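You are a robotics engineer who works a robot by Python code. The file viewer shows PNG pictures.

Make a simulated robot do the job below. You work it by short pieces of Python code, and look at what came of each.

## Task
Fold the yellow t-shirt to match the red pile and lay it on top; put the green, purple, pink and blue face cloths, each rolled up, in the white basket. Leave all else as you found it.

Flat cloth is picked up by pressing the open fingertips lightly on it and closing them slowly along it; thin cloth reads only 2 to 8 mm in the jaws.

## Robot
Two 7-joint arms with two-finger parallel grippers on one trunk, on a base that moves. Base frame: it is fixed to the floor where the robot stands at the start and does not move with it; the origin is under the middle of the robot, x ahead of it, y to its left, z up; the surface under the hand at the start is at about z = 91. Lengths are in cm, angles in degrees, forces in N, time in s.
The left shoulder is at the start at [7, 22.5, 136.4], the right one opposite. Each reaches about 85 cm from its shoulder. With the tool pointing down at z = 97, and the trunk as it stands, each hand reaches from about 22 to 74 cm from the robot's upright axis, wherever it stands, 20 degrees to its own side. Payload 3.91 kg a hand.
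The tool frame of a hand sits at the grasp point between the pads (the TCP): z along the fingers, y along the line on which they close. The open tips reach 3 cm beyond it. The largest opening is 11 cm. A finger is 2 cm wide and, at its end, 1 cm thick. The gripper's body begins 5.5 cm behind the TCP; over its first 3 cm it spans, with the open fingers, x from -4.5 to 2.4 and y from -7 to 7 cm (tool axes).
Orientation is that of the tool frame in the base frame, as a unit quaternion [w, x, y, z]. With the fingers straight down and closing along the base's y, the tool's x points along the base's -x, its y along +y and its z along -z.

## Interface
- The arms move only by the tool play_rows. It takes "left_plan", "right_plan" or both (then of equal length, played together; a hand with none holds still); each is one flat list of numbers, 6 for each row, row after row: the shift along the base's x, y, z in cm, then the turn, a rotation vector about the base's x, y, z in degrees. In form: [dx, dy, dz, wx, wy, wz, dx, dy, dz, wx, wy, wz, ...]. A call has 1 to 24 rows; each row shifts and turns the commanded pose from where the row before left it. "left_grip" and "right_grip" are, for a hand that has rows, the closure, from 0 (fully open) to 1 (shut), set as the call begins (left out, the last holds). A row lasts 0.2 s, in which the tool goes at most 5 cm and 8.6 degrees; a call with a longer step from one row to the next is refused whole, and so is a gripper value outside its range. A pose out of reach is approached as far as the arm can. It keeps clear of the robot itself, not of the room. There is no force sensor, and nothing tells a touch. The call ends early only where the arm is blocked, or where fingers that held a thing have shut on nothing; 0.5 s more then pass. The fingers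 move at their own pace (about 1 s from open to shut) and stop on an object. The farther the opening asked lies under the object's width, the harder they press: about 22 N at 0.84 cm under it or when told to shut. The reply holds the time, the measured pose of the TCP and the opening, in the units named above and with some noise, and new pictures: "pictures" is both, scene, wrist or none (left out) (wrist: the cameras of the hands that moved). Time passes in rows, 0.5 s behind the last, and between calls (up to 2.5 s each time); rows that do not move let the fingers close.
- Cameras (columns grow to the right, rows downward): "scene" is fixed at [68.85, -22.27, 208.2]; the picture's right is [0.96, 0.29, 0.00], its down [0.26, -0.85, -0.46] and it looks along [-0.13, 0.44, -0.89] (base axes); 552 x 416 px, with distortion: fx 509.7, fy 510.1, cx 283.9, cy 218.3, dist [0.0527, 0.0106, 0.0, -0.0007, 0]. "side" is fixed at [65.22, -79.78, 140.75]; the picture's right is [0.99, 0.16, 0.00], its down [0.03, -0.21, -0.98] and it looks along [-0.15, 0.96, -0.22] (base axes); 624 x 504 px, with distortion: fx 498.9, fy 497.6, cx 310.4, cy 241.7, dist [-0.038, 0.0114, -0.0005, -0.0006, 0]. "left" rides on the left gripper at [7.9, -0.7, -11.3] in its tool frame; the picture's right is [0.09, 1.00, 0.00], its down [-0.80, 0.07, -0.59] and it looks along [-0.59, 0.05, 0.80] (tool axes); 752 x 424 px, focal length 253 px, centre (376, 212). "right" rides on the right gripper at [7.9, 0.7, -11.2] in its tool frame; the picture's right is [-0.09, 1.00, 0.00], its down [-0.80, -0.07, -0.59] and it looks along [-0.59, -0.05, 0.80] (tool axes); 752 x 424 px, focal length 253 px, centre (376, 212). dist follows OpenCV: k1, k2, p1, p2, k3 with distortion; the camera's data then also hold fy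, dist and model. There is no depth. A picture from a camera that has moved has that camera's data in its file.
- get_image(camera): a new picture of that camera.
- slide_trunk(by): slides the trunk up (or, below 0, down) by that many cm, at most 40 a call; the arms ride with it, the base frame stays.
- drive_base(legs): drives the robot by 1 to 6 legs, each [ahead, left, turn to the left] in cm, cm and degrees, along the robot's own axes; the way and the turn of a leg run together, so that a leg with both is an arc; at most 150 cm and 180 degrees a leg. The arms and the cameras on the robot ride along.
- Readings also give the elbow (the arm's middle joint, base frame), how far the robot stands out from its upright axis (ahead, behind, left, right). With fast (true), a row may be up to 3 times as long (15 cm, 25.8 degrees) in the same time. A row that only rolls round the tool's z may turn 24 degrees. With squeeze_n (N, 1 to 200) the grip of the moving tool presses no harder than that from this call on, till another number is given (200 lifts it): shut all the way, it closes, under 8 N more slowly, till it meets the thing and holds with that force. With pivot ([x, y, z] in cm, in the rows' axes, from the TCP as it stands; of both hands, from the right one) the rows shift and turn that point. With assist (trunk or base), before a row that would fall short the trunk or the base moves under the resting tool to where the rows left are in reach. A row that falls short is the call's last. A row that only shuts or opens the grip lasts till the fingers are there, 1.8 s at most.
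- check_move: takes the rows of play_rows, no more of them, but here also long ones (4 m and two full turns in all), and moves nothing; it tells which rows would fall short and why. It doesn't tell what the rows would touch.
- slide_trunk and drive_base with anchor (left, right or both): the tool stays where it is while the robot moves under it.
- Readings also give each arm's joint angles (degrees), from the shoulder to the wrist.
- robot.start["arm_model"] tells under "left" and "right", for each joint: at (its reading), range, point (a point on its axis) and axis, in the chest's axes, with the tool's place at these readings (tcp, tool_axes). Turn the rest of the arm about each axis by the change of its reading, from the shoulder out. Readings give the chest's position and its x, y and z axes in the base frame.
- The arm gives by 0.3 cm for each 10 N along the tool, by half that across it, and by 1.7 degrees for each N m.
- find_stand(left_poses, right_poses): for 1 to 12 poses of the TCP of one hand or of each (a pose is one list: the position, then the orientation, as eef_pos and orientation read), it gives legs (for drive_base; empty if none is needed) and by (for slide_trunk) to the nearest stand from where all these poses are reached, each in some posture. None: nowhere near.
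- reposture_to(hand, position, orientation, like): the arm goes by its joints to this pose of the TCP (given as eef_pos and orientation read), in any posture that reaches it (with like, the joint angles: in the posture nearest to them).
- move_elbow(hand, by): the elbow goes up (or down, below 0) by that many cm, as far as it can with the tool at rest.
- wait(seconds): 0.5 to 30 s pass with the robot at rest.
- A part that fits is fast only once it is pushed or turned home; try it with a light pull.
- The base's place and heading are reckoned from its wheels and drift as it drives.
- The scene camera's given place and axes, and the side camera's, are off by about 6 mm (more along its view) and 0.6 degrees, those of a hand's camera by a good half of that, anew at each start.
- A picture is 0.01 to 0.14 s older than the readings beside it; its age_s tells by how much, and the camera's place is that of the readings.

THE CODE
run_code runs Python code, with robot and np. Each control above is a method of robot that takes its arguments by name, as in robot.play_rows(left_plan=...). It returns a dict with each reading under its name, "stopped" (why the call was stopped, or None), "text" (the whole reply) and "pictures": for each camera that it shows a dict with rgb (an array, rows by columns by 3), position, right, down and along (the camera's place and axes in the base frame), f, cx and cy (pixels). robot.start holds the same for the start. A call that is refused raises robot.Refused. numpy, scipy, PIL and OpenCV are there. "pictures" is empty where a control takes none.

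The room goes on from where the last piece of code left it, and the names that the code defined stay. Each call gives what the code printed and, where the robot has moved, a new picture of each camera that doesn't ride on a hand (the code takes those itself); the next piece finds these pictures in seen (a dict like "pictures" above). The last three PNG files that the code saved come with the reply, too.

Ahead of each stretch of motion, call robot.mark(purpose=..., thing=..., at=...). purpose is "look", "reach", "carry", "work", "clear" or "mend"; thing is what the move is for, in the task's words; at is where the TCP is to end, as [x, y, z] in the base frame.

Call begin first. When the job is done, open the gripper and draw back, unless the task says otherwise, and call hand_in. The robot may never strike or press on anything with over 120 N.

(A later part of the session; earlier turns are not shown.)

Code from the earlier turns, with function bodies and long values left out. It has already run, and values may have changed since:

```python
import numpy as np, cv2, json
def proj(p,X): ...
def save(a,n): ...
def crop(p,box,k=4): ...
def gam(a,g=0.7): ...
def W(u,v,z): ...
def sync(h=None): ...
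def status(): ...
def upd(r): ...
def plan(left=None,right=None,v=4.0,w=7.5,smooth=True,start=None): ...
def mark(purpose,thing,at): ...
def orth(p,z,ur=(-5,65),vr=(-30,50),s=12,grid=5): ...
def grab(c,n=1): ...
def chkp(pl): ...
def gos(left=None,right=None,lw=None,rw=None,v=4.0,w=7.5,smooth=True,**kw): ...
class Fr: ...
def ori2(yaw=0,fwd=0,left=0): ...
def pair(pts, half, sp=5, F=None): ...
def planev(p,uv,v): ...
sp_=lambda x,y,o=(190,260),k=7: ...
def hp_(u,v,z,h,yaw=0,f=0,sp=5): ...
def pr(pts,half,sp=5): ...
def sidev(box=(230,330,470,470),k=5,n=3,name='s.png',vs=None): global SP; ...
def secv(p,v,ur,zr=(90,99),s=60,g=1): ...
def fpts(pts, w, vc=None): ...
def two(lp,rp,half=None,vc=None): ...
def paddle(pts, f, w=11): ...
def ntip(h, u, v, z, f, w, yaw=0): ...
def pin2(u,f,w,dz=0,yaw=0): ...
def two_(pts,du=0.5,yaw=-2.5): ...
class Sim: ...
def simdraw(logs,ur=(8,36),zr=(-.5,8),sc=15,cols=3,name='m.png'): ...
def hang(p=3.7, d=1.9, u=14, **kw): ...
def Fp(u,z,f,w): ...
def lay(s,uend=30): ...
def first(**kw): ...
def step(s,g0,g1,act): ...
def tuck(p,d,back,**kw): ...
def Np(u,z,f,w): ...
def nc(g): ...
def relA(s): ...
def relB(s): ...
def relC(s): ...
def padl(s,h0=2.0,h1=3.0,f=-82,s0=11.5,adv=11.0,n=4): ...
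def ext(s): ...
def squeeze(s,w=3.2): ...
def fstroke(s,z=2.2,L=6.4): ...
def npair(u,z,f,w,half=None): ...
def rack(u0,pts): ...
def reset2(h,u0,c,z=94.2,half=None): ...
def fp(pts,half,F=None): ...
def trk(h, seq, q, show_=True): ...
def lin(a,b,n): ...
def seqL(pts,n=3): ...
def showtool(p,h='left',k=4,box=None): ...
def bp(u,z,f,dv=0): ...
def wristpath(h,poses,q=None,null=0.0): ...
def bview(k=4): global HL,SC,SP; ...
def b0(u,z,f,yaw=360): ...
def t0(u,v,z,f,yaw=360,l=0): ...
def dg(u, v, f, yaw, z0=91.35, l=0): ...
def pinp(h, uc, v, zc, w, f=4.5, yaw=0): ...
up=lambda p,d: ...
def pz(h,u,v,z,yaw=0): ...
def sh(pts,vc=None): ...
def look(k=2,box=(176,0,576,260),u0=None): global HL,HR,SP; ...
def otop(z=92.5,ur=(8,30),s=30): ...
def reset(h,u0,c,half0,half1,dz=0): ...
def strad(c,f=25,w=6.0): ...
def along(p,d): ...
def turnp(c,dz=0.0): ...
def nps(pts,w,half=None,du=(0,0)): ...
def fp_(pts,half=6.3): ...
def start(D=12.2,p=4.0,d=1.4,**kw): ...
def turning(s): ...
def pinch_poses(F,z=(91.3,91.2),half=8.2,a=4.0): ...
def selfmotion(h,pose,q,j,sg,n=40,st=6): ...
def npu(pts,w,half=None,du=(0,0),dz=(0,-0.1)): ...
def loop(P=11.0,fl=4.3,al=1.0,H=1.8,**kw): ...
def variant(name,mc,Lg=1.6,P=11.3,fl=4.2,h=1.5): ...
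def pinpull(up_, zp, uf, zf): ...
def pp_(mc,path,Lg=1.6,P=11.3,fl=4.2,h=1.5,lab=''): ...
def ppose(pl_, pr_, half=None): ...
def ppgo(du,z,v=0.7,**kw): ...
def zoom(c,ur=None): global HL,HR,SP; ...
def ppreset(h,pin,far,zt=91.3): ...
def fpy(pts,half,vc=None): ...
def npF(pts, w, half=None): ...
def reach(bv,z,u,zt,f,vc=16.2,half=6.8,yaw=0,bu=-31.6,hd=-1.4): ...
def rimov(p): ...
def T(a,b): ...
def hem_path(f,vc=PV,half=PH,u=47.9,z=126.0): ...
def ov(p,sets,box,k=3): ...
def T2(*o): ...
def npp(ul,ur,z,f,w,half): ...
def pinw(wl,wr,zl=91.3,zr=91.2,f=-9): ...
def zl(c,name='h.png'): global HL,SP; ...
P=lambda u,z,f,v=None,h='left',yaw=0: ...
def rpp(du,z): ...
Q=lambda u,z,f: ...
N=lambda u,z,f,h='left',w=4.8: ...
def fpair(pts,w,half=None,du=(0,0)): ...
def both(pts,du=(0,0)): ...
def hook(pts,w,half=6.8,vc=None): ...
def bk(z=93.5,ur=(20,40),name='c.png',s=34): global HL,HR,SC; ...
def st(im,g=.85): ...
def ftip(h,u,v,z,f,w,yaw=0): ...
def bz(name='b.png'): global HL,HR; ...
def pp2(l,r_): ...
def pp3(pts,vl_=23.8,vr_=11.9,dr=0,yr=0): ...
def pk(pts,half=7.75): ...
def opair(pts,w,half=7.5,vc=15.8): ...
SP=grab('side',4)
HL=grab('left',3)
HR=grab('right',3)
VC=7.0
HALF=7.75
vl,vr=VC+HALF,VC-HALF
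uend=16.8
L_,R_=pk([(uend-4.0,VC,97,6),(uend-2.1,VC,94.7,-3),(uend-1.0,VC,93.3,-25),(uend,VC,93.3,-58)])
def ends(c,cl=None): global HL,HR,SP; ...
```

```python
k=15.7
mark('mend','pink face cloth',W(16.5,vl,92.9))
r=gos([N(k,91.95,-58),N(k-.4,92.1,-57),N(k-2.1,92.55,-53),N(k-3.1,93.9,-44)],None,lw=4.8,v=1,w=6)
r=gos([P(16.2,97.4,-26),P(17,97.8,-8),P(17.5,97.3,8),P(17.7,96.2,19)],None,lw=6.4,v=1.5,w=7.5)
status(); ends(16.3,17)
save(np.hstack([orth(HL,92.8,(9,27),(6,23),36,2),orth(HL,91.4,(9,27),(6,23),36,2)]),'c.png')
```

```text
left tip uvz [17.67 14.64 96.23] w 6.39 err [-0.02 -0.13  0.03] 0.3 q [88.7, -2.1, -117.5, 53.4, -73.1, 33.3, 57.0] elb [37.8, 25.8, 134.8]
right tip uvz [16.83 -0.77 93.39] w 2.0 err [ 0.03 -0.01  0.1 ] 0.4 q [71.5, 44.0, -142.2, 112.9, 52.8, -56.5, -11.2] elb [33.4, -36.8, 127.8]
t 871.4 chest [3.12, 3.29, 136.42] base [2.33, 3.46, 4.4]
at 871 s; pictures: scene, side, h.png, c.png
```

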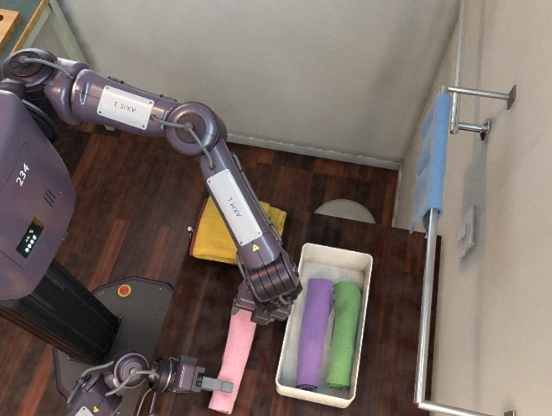

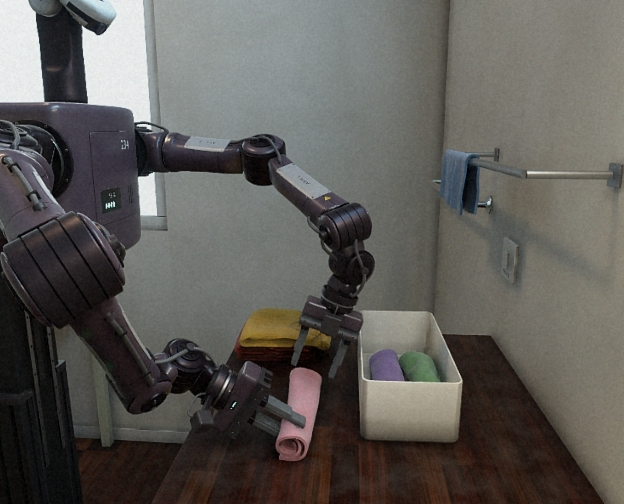

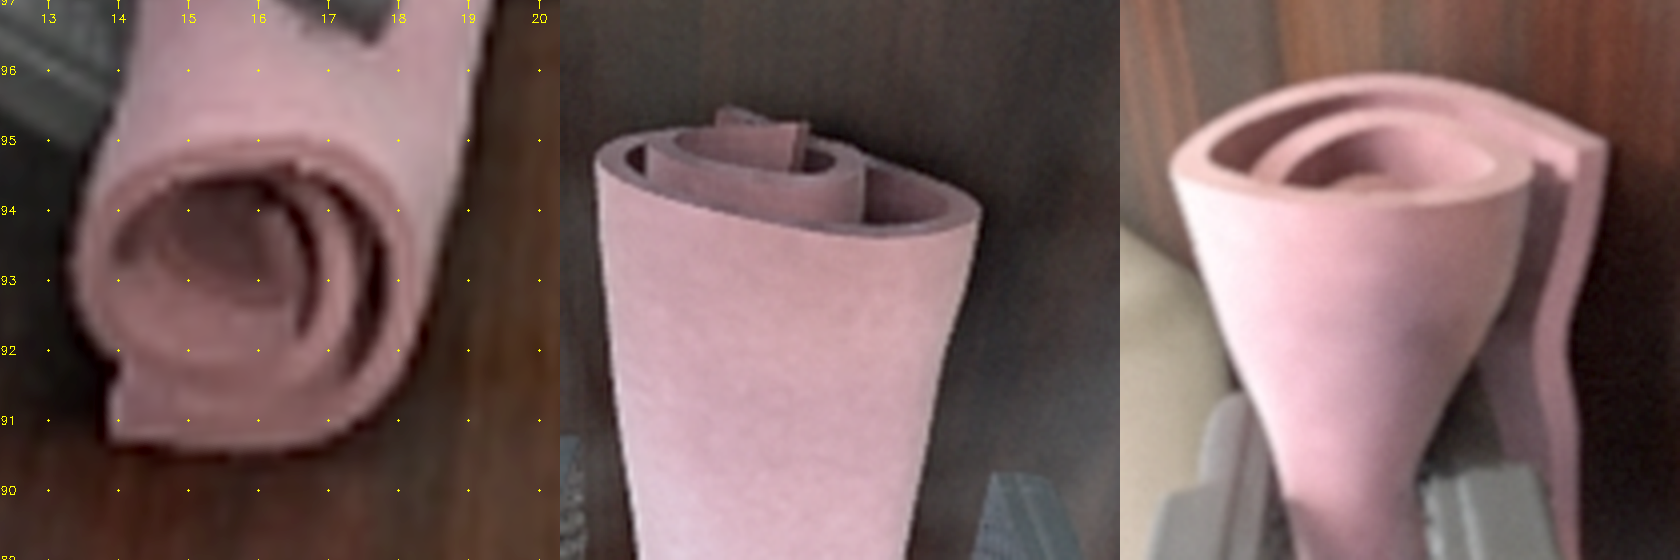

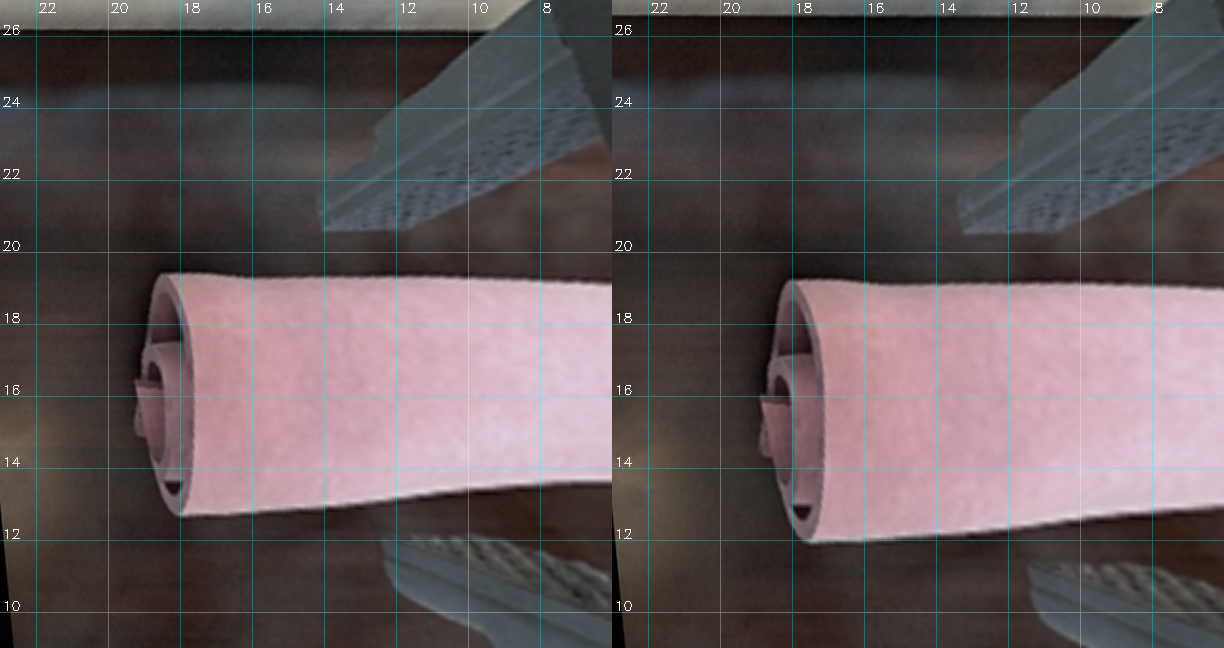

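```python
s0=strad(16.25,22,7.3); print(s0)
r=gos([P(*along(s0,1.6)),P(*s0)],None,lw=7.3,v=1.5,w=6)
r=gos([P(15.3,92.15,22)],None,lw=2.0,v=.3)
ends(16,15.6); status()
```

```text
(np.float64(16.22653442321192), np.float64(92.941920659384), 22)
left tip uvz [15.36 14.62 92.3 ] w 2.02 err [ 0.07 -0.13  0.15] 0.1 q [83.6, -3.0, -118.6, 51.2, -71.6, 33.0, 56.5] elb [37.5, 25.3, 132.2]
right tip uvz [16.82 -0.75 93.39] w 2.0 err [0.02 0.01 0.1 ] 0.4 q [71.5, 44.0, -142.2, 112.9, 52.8, -56.5, -11.1] elb [33.4, -36.8, 127.8]
t 874.1 chest [3.1, 3.27, 136.42] base [2.34, 3.46, 4.4]
at 874 s; pictures: scene, side, h.png
```

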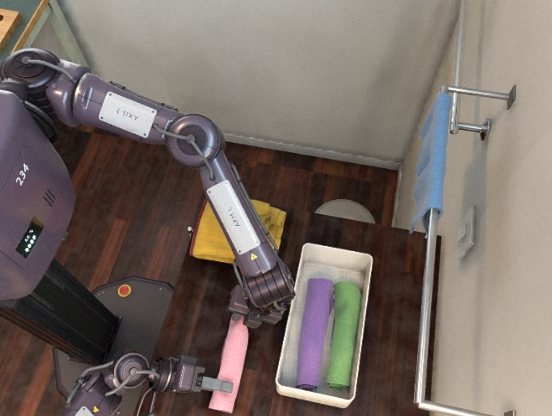

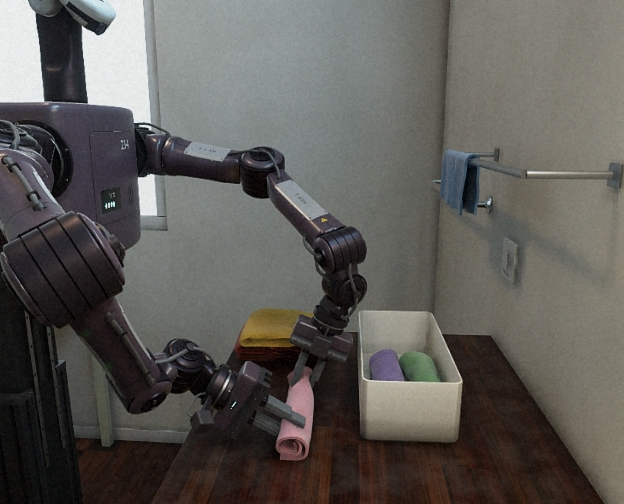

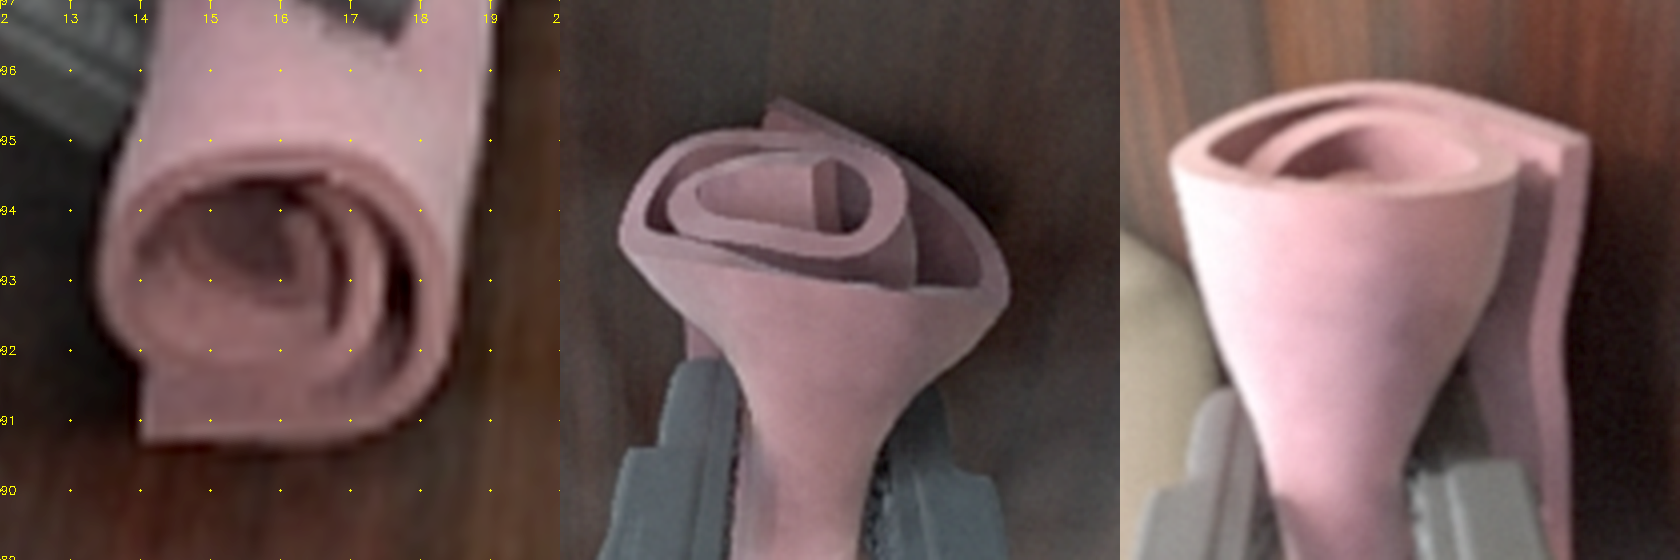

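```python
k=15.75
mark('mend','pink face cloth',W(16,vr,92.9))
r=gos(None,[N(k,91.95,-58,'right'),N(k-.4,92.1,-57,'right'),N(k-2.1,92.55,-53,'right'),N(k-3.0,93.9,-45,'right')],rw=4.8,v=1,w=6)
Rp=[Q(16.6,97.2,-30),Q(17.3,97.8,-10),Q(17.6,97.3,8),Q(17.7,96.2,19)]
r=gos(None,Rp,rw=7.0,v=1.5,w=5.5)
status(); ends(16,15.6)
save(np.hstack([orth(HR,92.8,(9,27),(-9,8),36,2),orth(HR,91.4,(9,27),(-9,8),36,2)]),'c.png')
```

```text
left tip uvz [15.33 14.64 92.27] w 2.0 err [ 0.04 -0.12  0.12] 0.3 q [83.5, -2.9, -118.5, 51.4, -71.5, 32.7, 56.7] elb [37.5, 25.4, 132.2]
right tip uvz [17.79 -0.71 96.32] w 6.98 err [0.1  0.03 0.11] 0.4 q [87.9, 23.4, -111.5, 66.9, -78.8, 23.6, 43.4] elb [40.1, -26.5, 134.8]
t 879.2 chest [3.21, 3.33, 136.53] base [2.34, 3.46, 4.4]
at 879 s; pictures: scene, side, h.png, c.png
```

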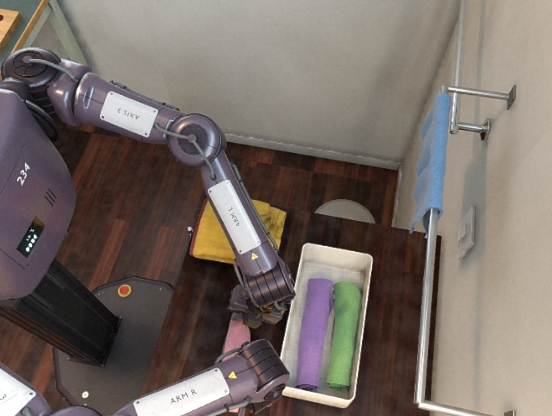

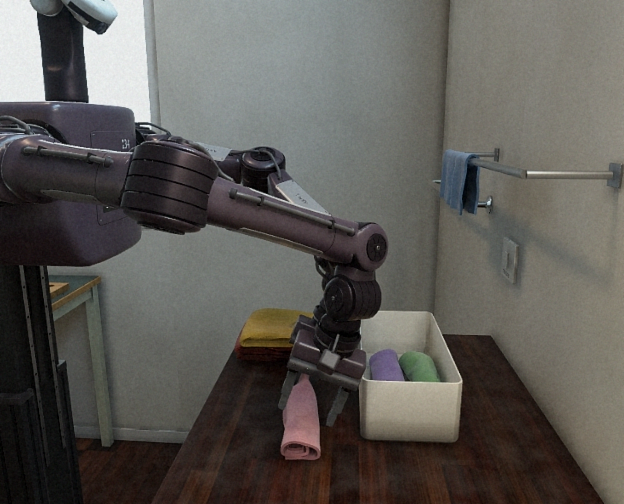

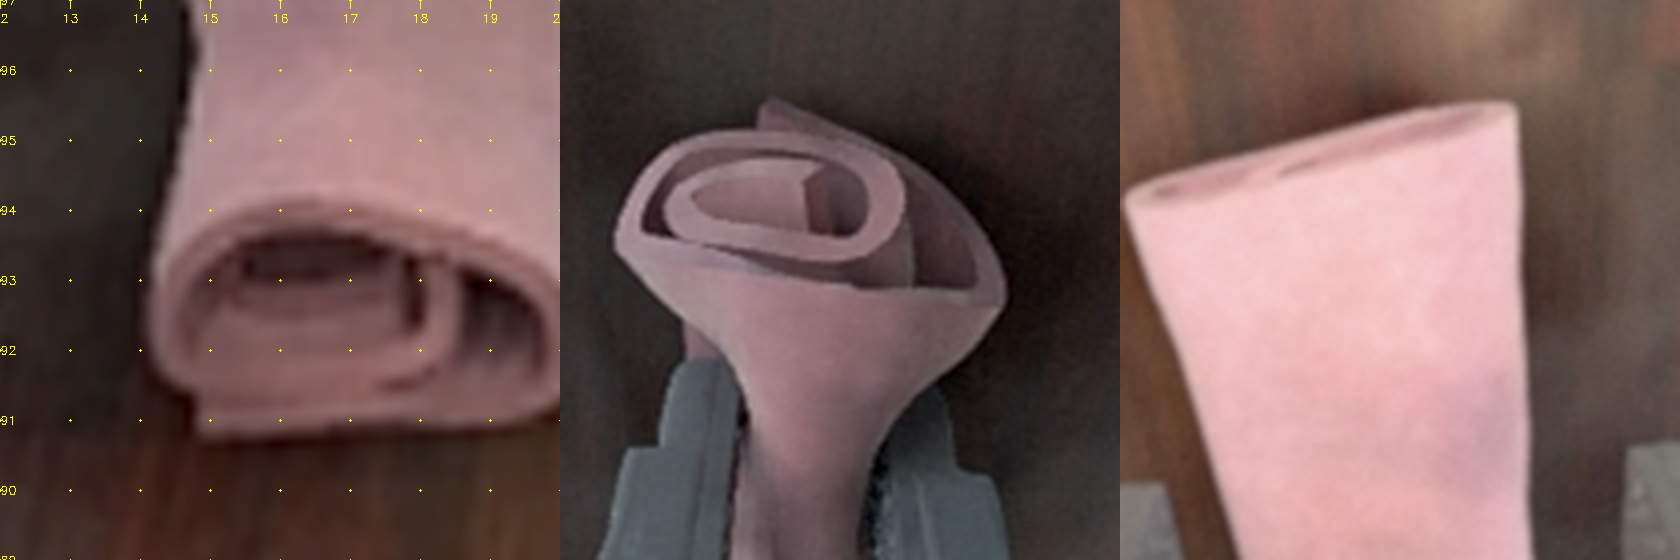

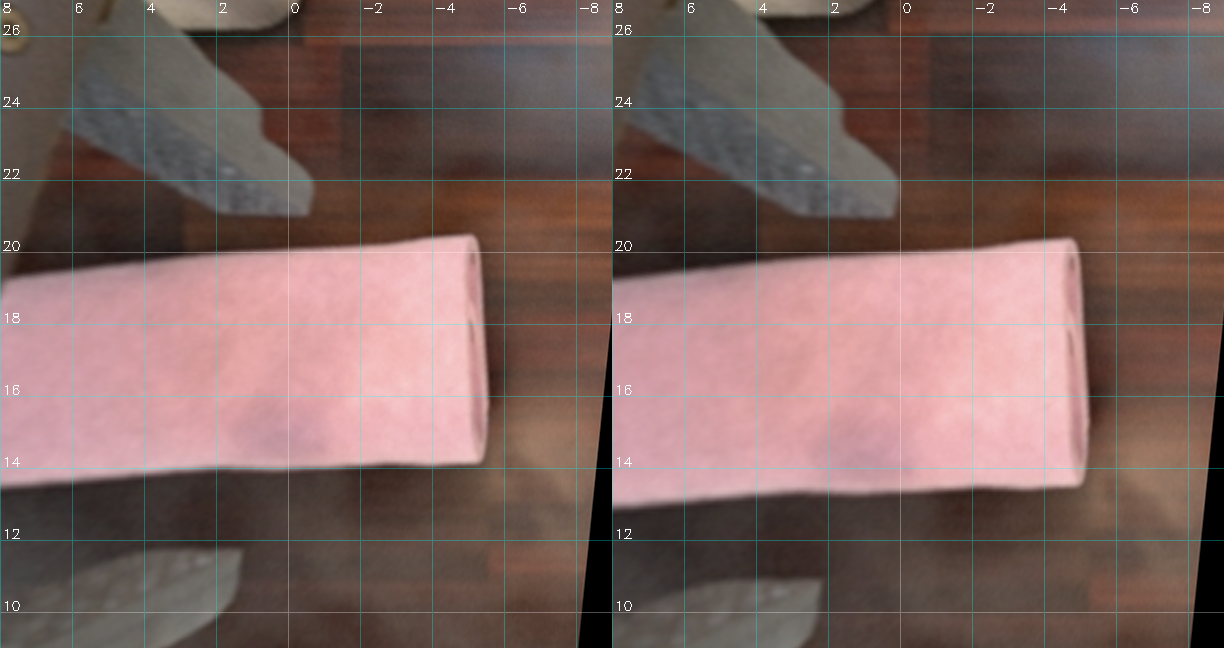

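```python
s0=strad(17.1,21,7.2); print(s0)
r=gos(None,[Q(*along(s0,1.4)),Q(*s0)],rw=7.2,v=1.5,w=6)
r=gos(None,[Q(16.0,92.1,22)],rw=2.0,v=.3)
ends(16,15.6); status()
mark('carry','pink face cloth',W(30.5,15.3,96.5))
L_,R_=pp2([(15.8,vl,96,16,0),(18.5,vl+2.5,104,8,0),(22.5,22.9,107,2,0)],[(16.2,vr,96,16,0),(18.5,vr+2.5,104,8,0),(22.5,7.4,107,2,0)])
r=gos(L_,R_,v=2.5,w=5)
status()
SP=grab('side',4); HL=grab('left',3); HR=grab('right',3)
save(np.hstack([secv(SP,3,(16,32),(95,115),36),st(crop(HL,(286,60,466,300),3)),st(crop(HR,(286,60,466,300),3))]),'b.png')
save(np.hstack([gam(orth(HL,93.5,(24,44),(12,32),34,1),.9),gam(orth(grab('scene',3),93.5,(24,44),(0,32),34,1),.9)]),'c.png')
```

```text
(np.float64(17.041841745779458), np.float64(92.84849256790838), 21)
left tip uvz [15.35 14.65 92.25] w 2.0 err [ 0.06 -0.1   0.1 ] 0.1 q [83.6, -2.9, -118.6, 51.4, -71.6, 32.8, 56.7] elb [37.5, 25.3, 132.2]
right tip uvz [15.95 -0.71 92.37] w 2.07 err [-0.04  0.04  0.26] 0.4 q [86.1, 20.3, -118.8, 64.6, -73.3, 28.4, 44.5] elb [40.4, -25.1, 133.6]
t 882.7 chest [3.19, 3.37, 136.46] base [2.34, 3.46, 4.4]
left tip uvz [ 22.47  22.92 107.04] w 1.96 err [-0.03  0.01  0.04] 0.3 q [105.2, 19.9, -113.4, 81.5, -70.6, 20.7, 62.2] elb [35.1, 37.0, 143.3]
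right tip uvz [ 22.36   7.48 107.13] w 2.02 err [-0.13  0.07  0.13] 0.5 q [104.1, 20.0, -111.6, 81.0, -72.0, 19.9, 61.7] elb [39.9, -24.8, 142.8]
t 885.3 chest [3.21, 3.42, 136.47] base [2.33, 3.46, 4.4]
at 886 s; pictures: scene, side, h.png, b.png, c.png
```

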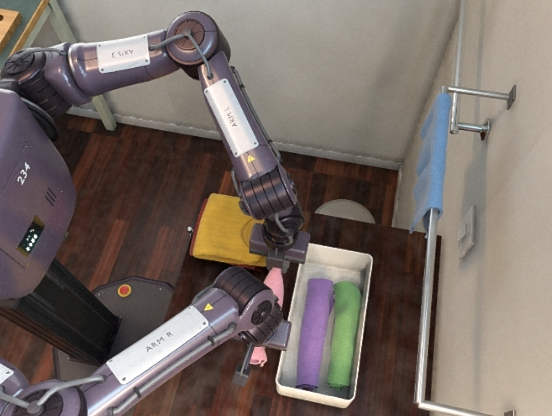

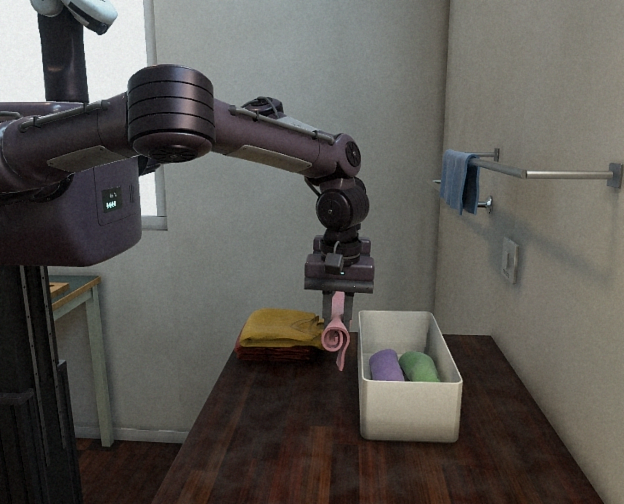

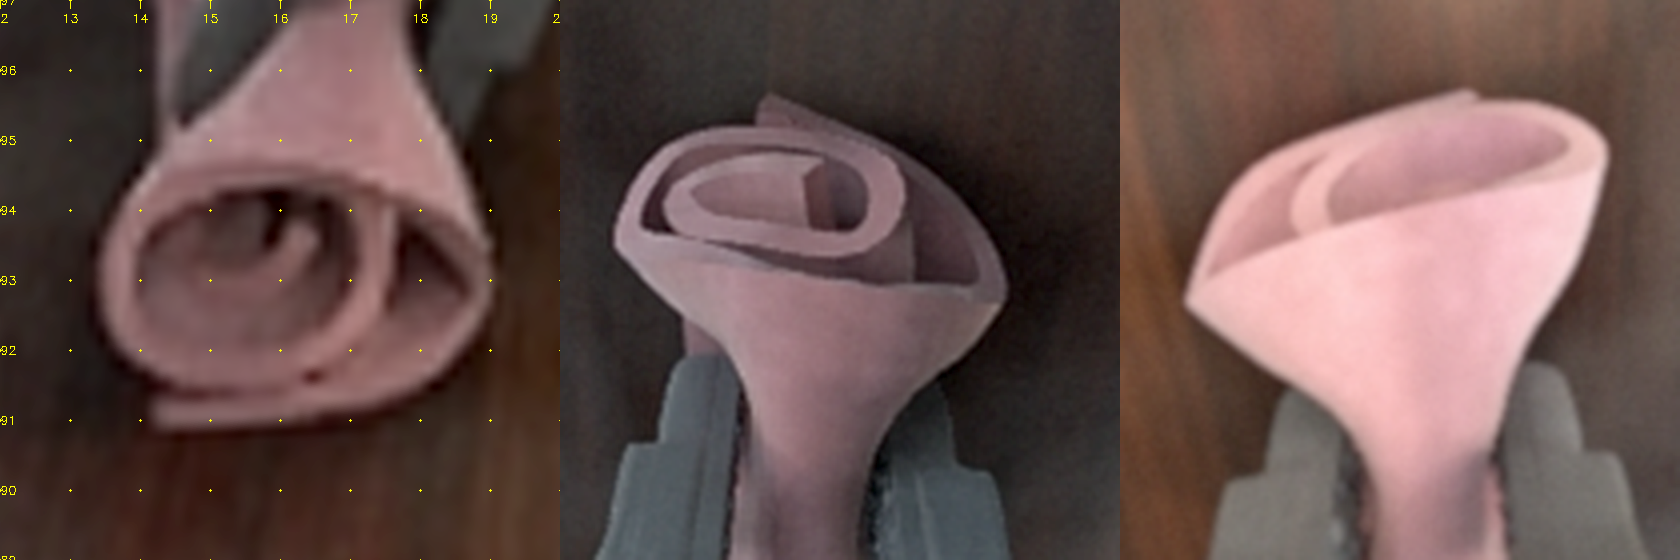

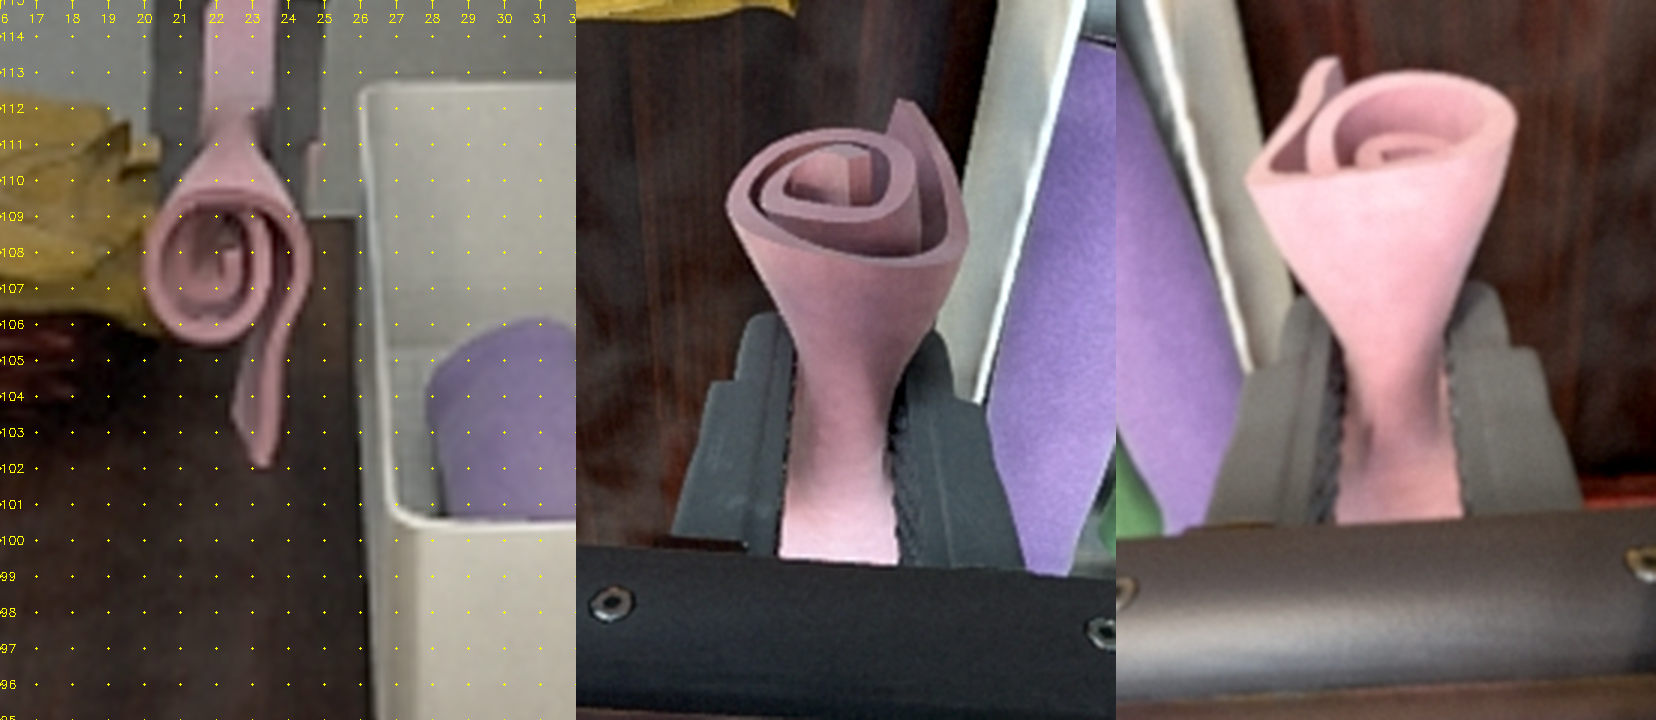

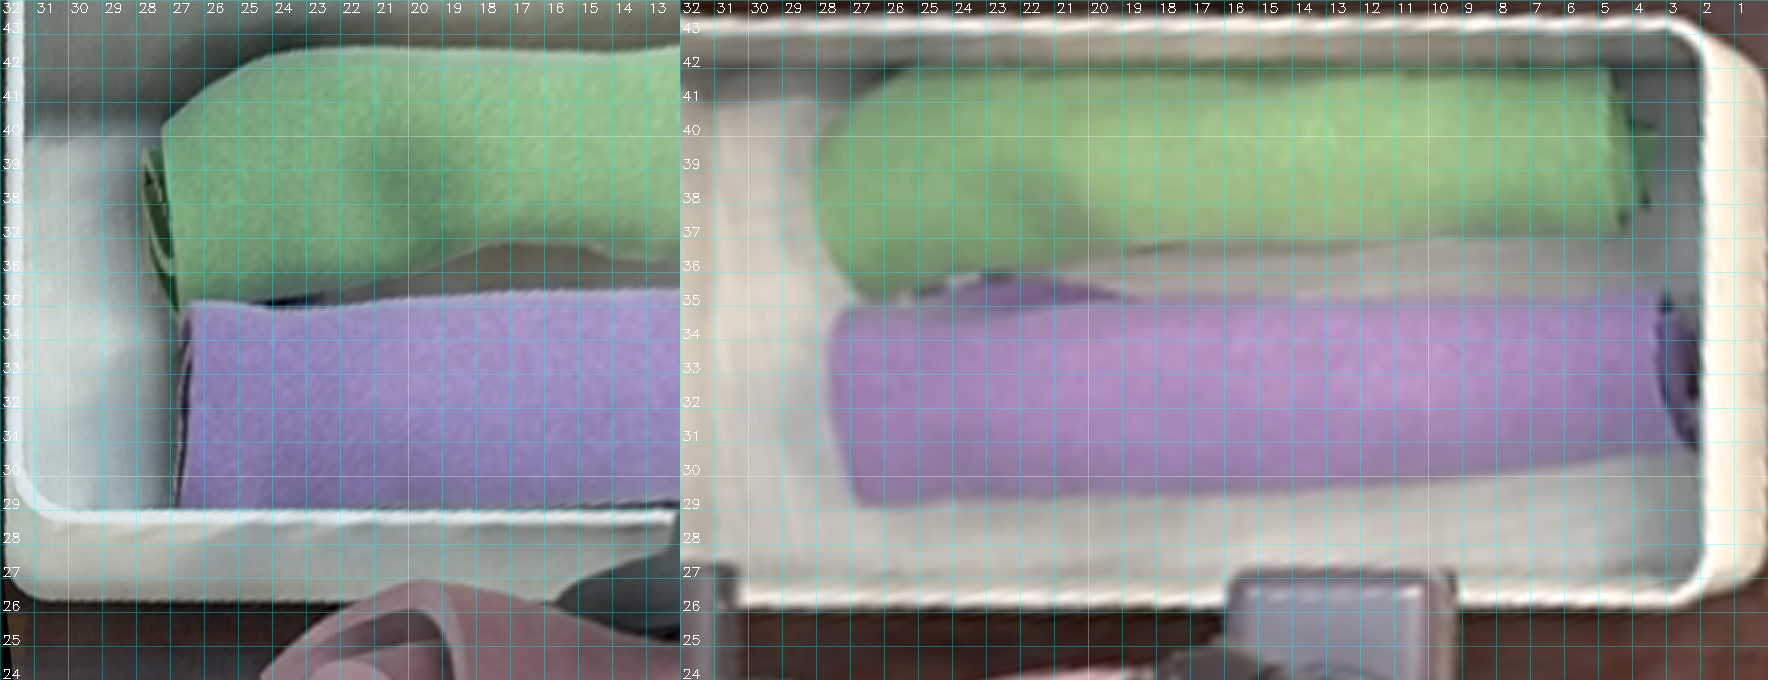

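```python
mark('carry','pink face cloth',W(36,15.3,97.1))
def pk2(pts,du=0.4): return pp2([(u,22.9,z,f,0) for u,z,f in pts],[(u+du,7.4,z-.15,f,0) for u,z,f in pts])
L_,R_=pk2([(27,106.6,0),(30.0,103.3,-3),(31.0,99.7,-5)],.2)
r=gos(L_,R_,v=2,w=5)
L_,R_=pk2([(33.2,98.6,-12),(35.2,97.7,-22),(35.9,97.2,-26)])
r=gos(L_,R_,v=.9,w=5)
status(); bz()
```

```text
left tip uvz [35.87 22.84 97.33] w 1.96 err [-0.03 -0.06  0.13] 0.2 q [92.4, 15.4, -121.3, 69.0, -43.3, -6.5, 56.3] elb [36.6, 34.9, 137.0]
right tip uvz [36.23  7.5  97.13] w 2.02 err [-0.07  0.09  0.08] 0.2 q [91.3, 15.0, -120.1, 67.1, -43.6, -6.3, 54.6] elb [41.0, -22.3, 136.5]
t 890.2 chest [3.25, 3.47, 136.79] base [2.34, 3.46, 4.4]
at 890 s; pictures: scene, side, b.png
```

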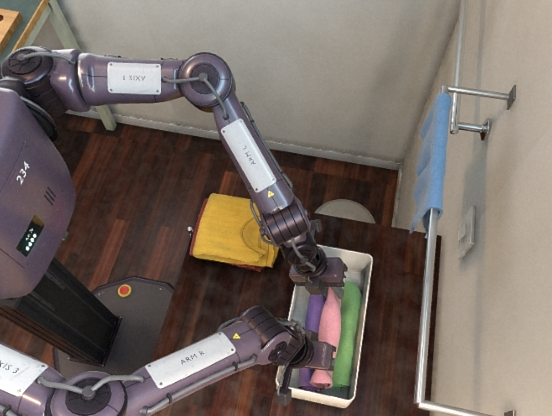

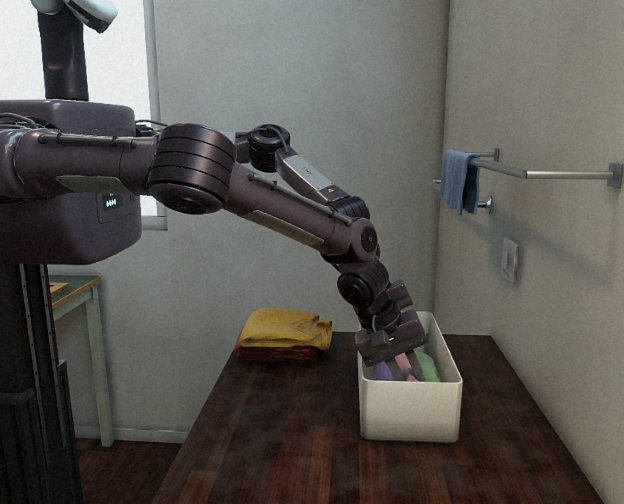

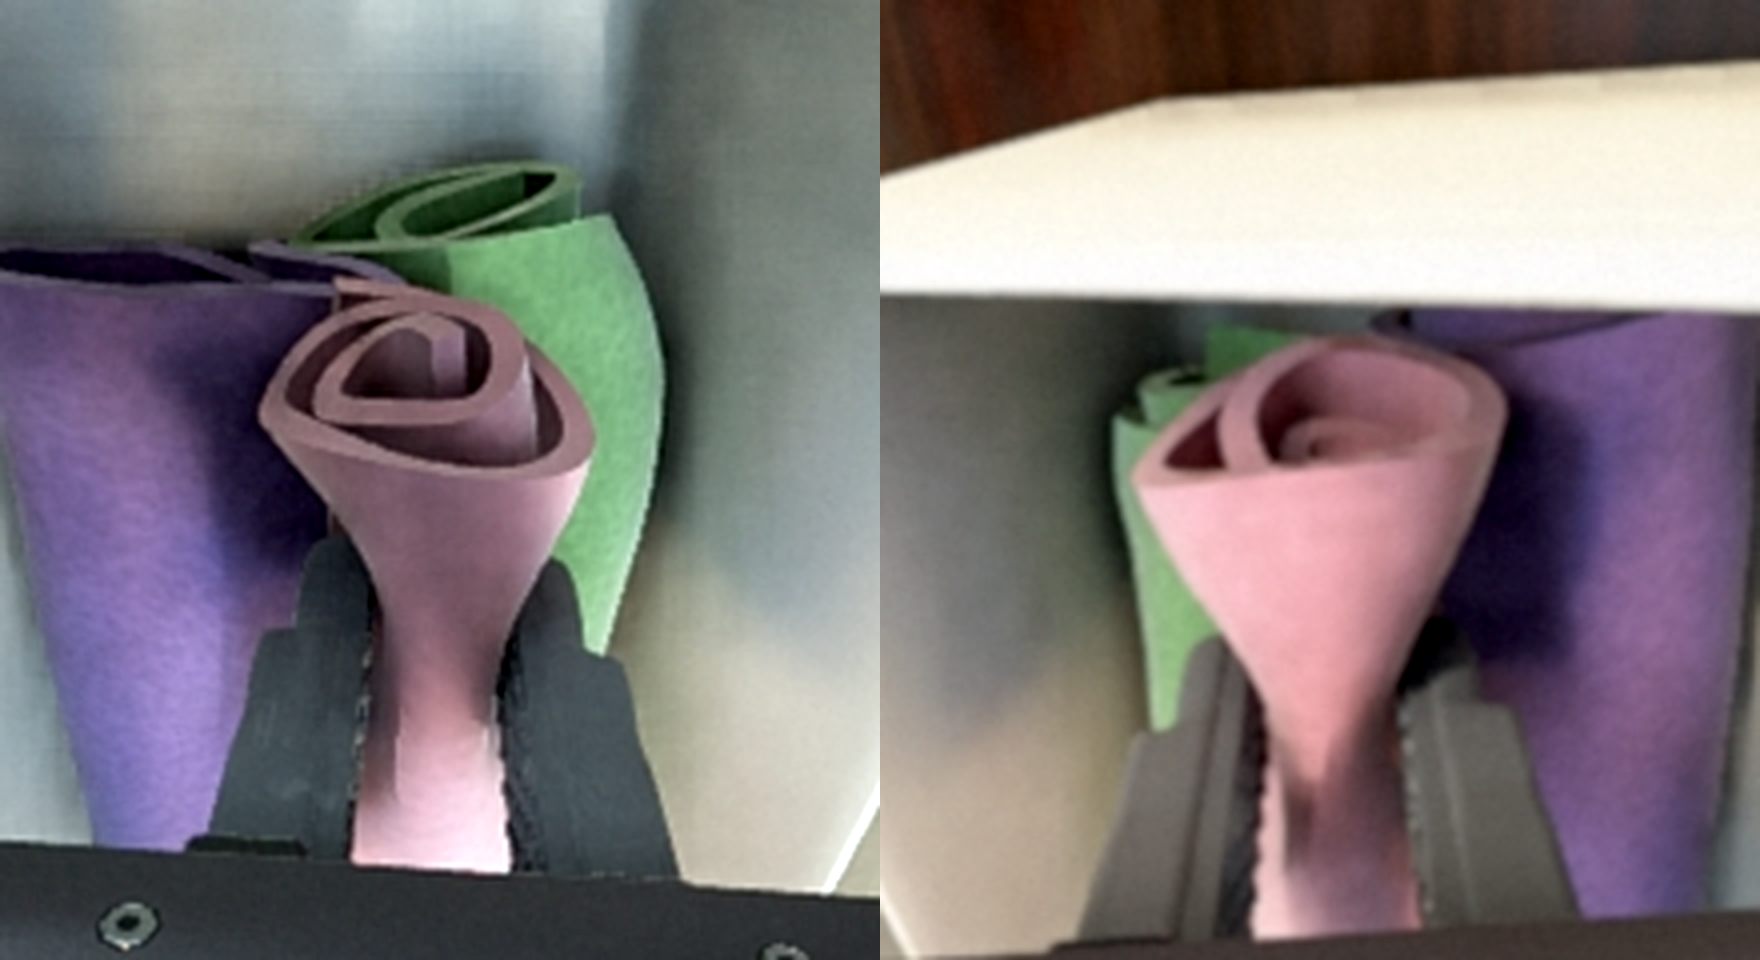

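```python
mark('clear','pink face cloth',W(32,15.3,105))
L_,R_=pk2([(35.9,96.7,-20)])
r=gos(L_,R_,lw=3.4,rw=3.4,v=.3,w=3)
L_,R_=pk2([(35.7,96.9,-16)])
r=gos(L_,R_,lw=6.2,rw=6.2,v=.1,w=2)
L_,R_=pk2([(34.7,101,-15),(32.5,105,-12)],.1)
r=gos(L_,R_,v=2.5,w=5)
status(); bk(z=96.5,ur=(24,44))
```

```text
left tip uvz [ 32.47  22.8  105.13] w 6.16 err [-0.02 -0.12  0.13] 0.3 q [102.2, 14.4, -117.6, 68.3, -60.0, 12.3, 57.0] elb [36.3, 34.3, 141.8]
right tip uvz [ 32.6    7.33 104.89] w 6.23 err [ 0.01 -0.07  0.04] 0.0 q [101.2, 14.7, -116.5, 67.5, -60.3, 11.8, 55.7] elb [40.7, -22.1, 141.3]
t 894.7 chest [3.25, 3.45, 136.44] base [2.33, 3.46, 4.4]
at 895 s; pictures: scene, side, c.png, b.png
```

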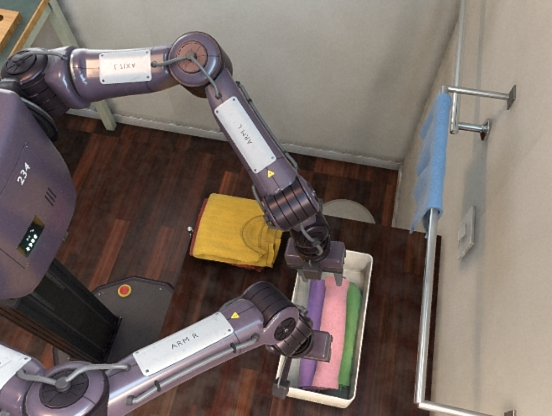

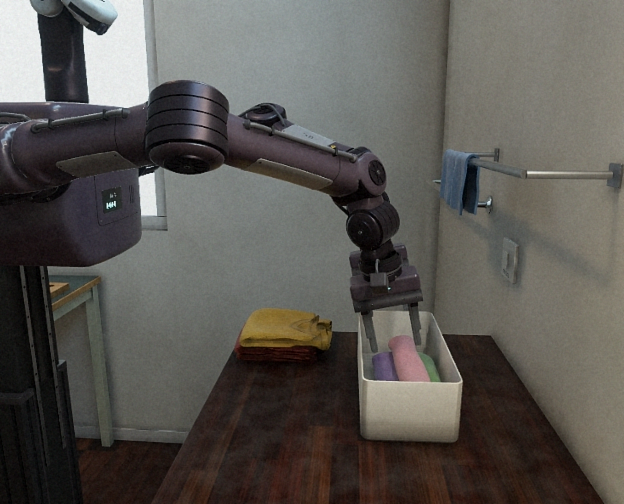

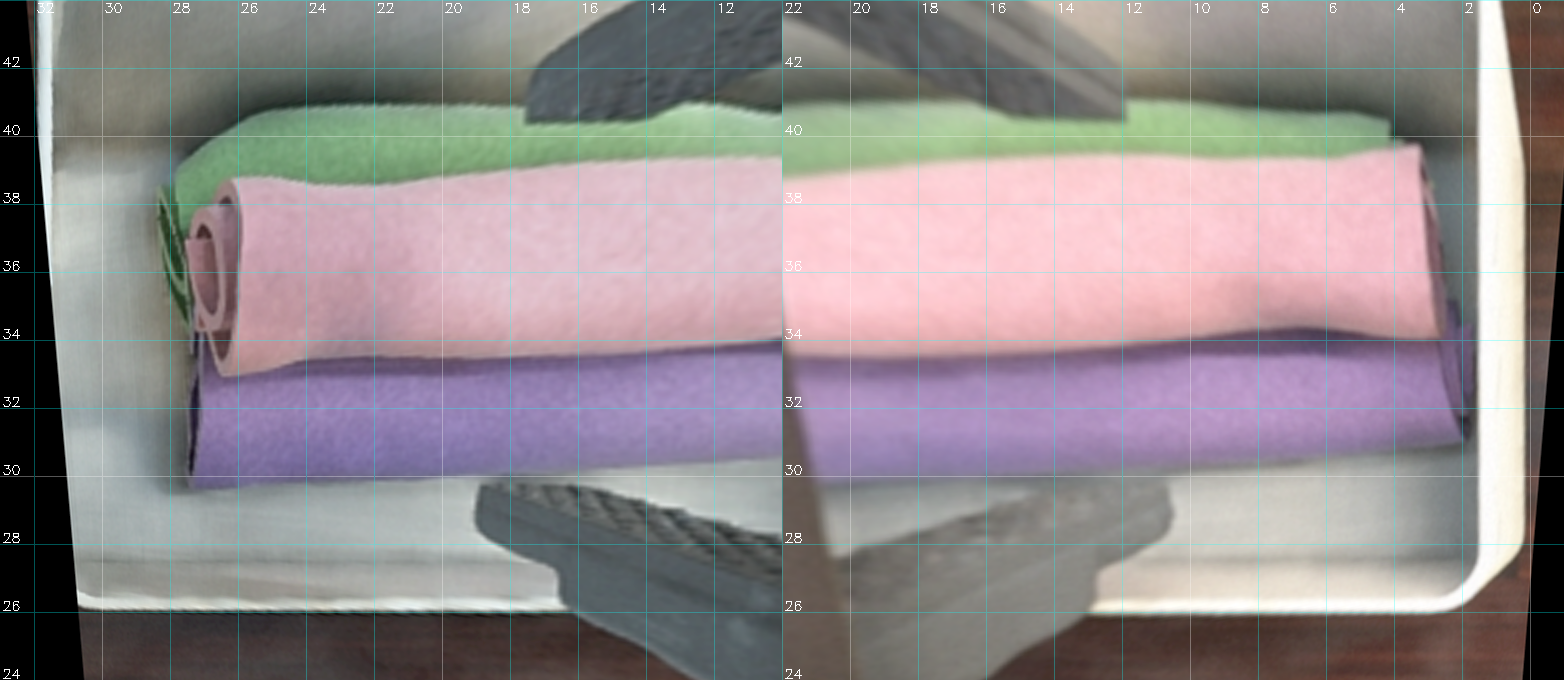

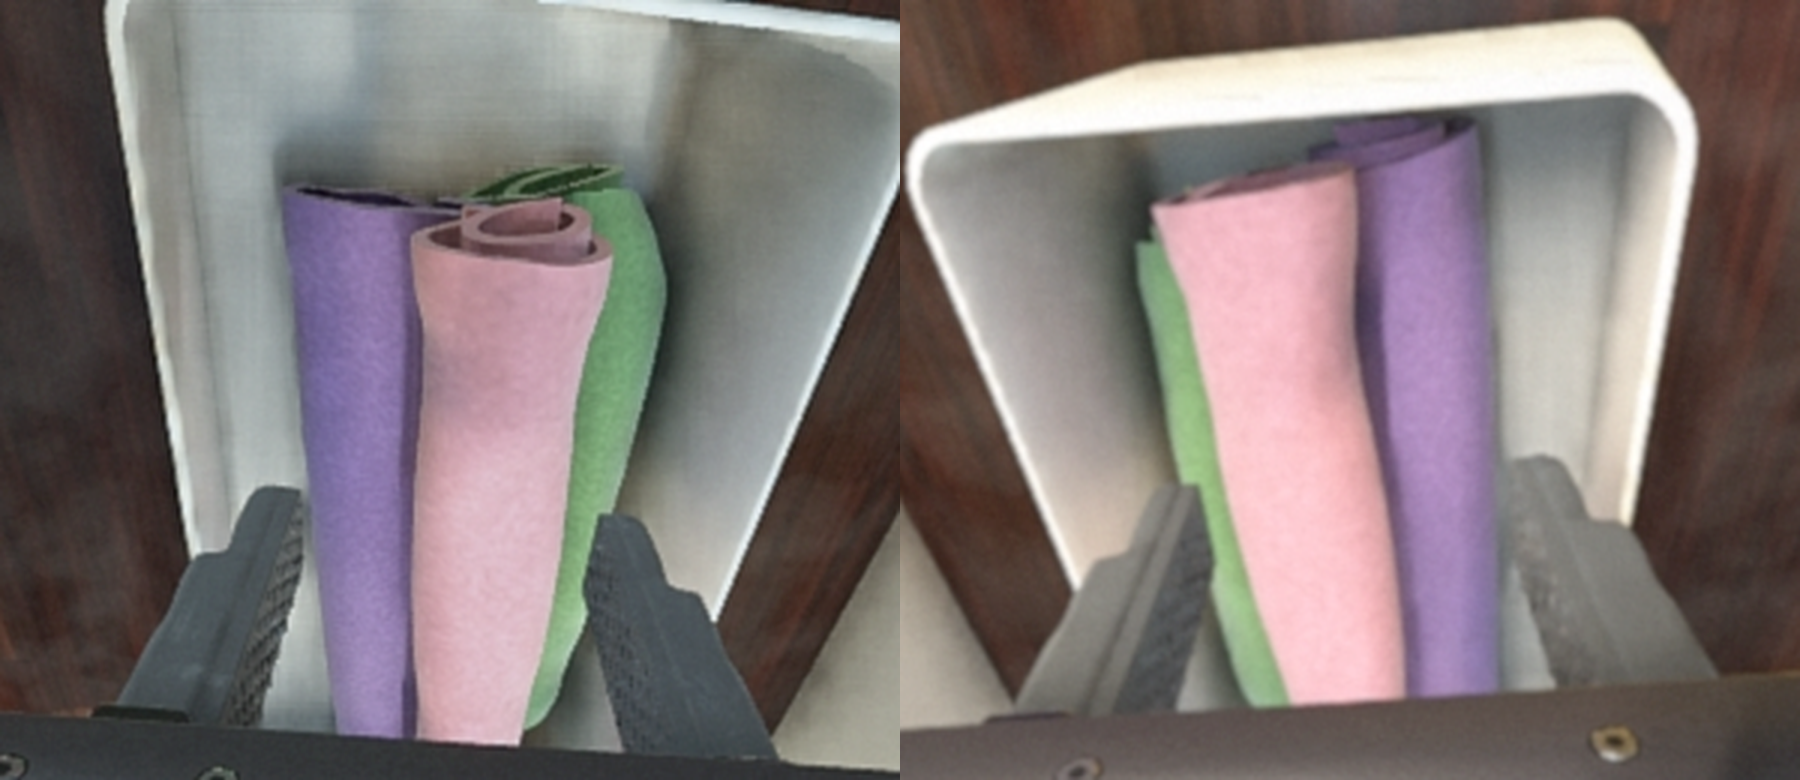

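```python
mark('work','white basket',W(29,15.8,96.5))
L_,R_=opair([(29,105.6,-12),(25.5,103.3,-12),(25.5,97,-14)],2)
r=gos(L_,R_,lw=2,rw=2,v=3,w=5)
L_,R_=opair([(31.0,96.8,-17)],2)
r=gos(L_,R_,v=.9,w=5)
status()
SP=grab('side',3); SC=grab('scene',3)
save(np.hstack([secv(SP,.3,(28,50),(88,108),30),gam(orth(SC,96.5,(29,49),(0,32),30,2),.9)]),'c.png')
save(np.hstack([st(crop(SP,(425,135,505,230),8),.7),st(crop(SC,(395,80,475,240),5),.8)[:760]]),'b.png')
```

```text
left tip uvz [29.01 23.22 96.32] w 1.96 err [-0.06 -0.08  0.11] 0.2 q [94.5, 19.5, -120.7, 79.3, -49.3, -3.3, 61.1] elb [35.9, 36.9, 137.7]
right tip uvz [29.01  8.26 96.27] w 1.96 err [-0.06 -0.05  0.06] 0.4 q [92.8, 18.1, -118.0, 77.5, -51.2, -4.1, 60.2] elb [40.8, -23.9, 136.9]
t 898.4 chest [3.22, 3.47, 136.46] base [2.34, 3.46, 4.4]
at 898 s; pictures: scene, side, c.png, b.png
```

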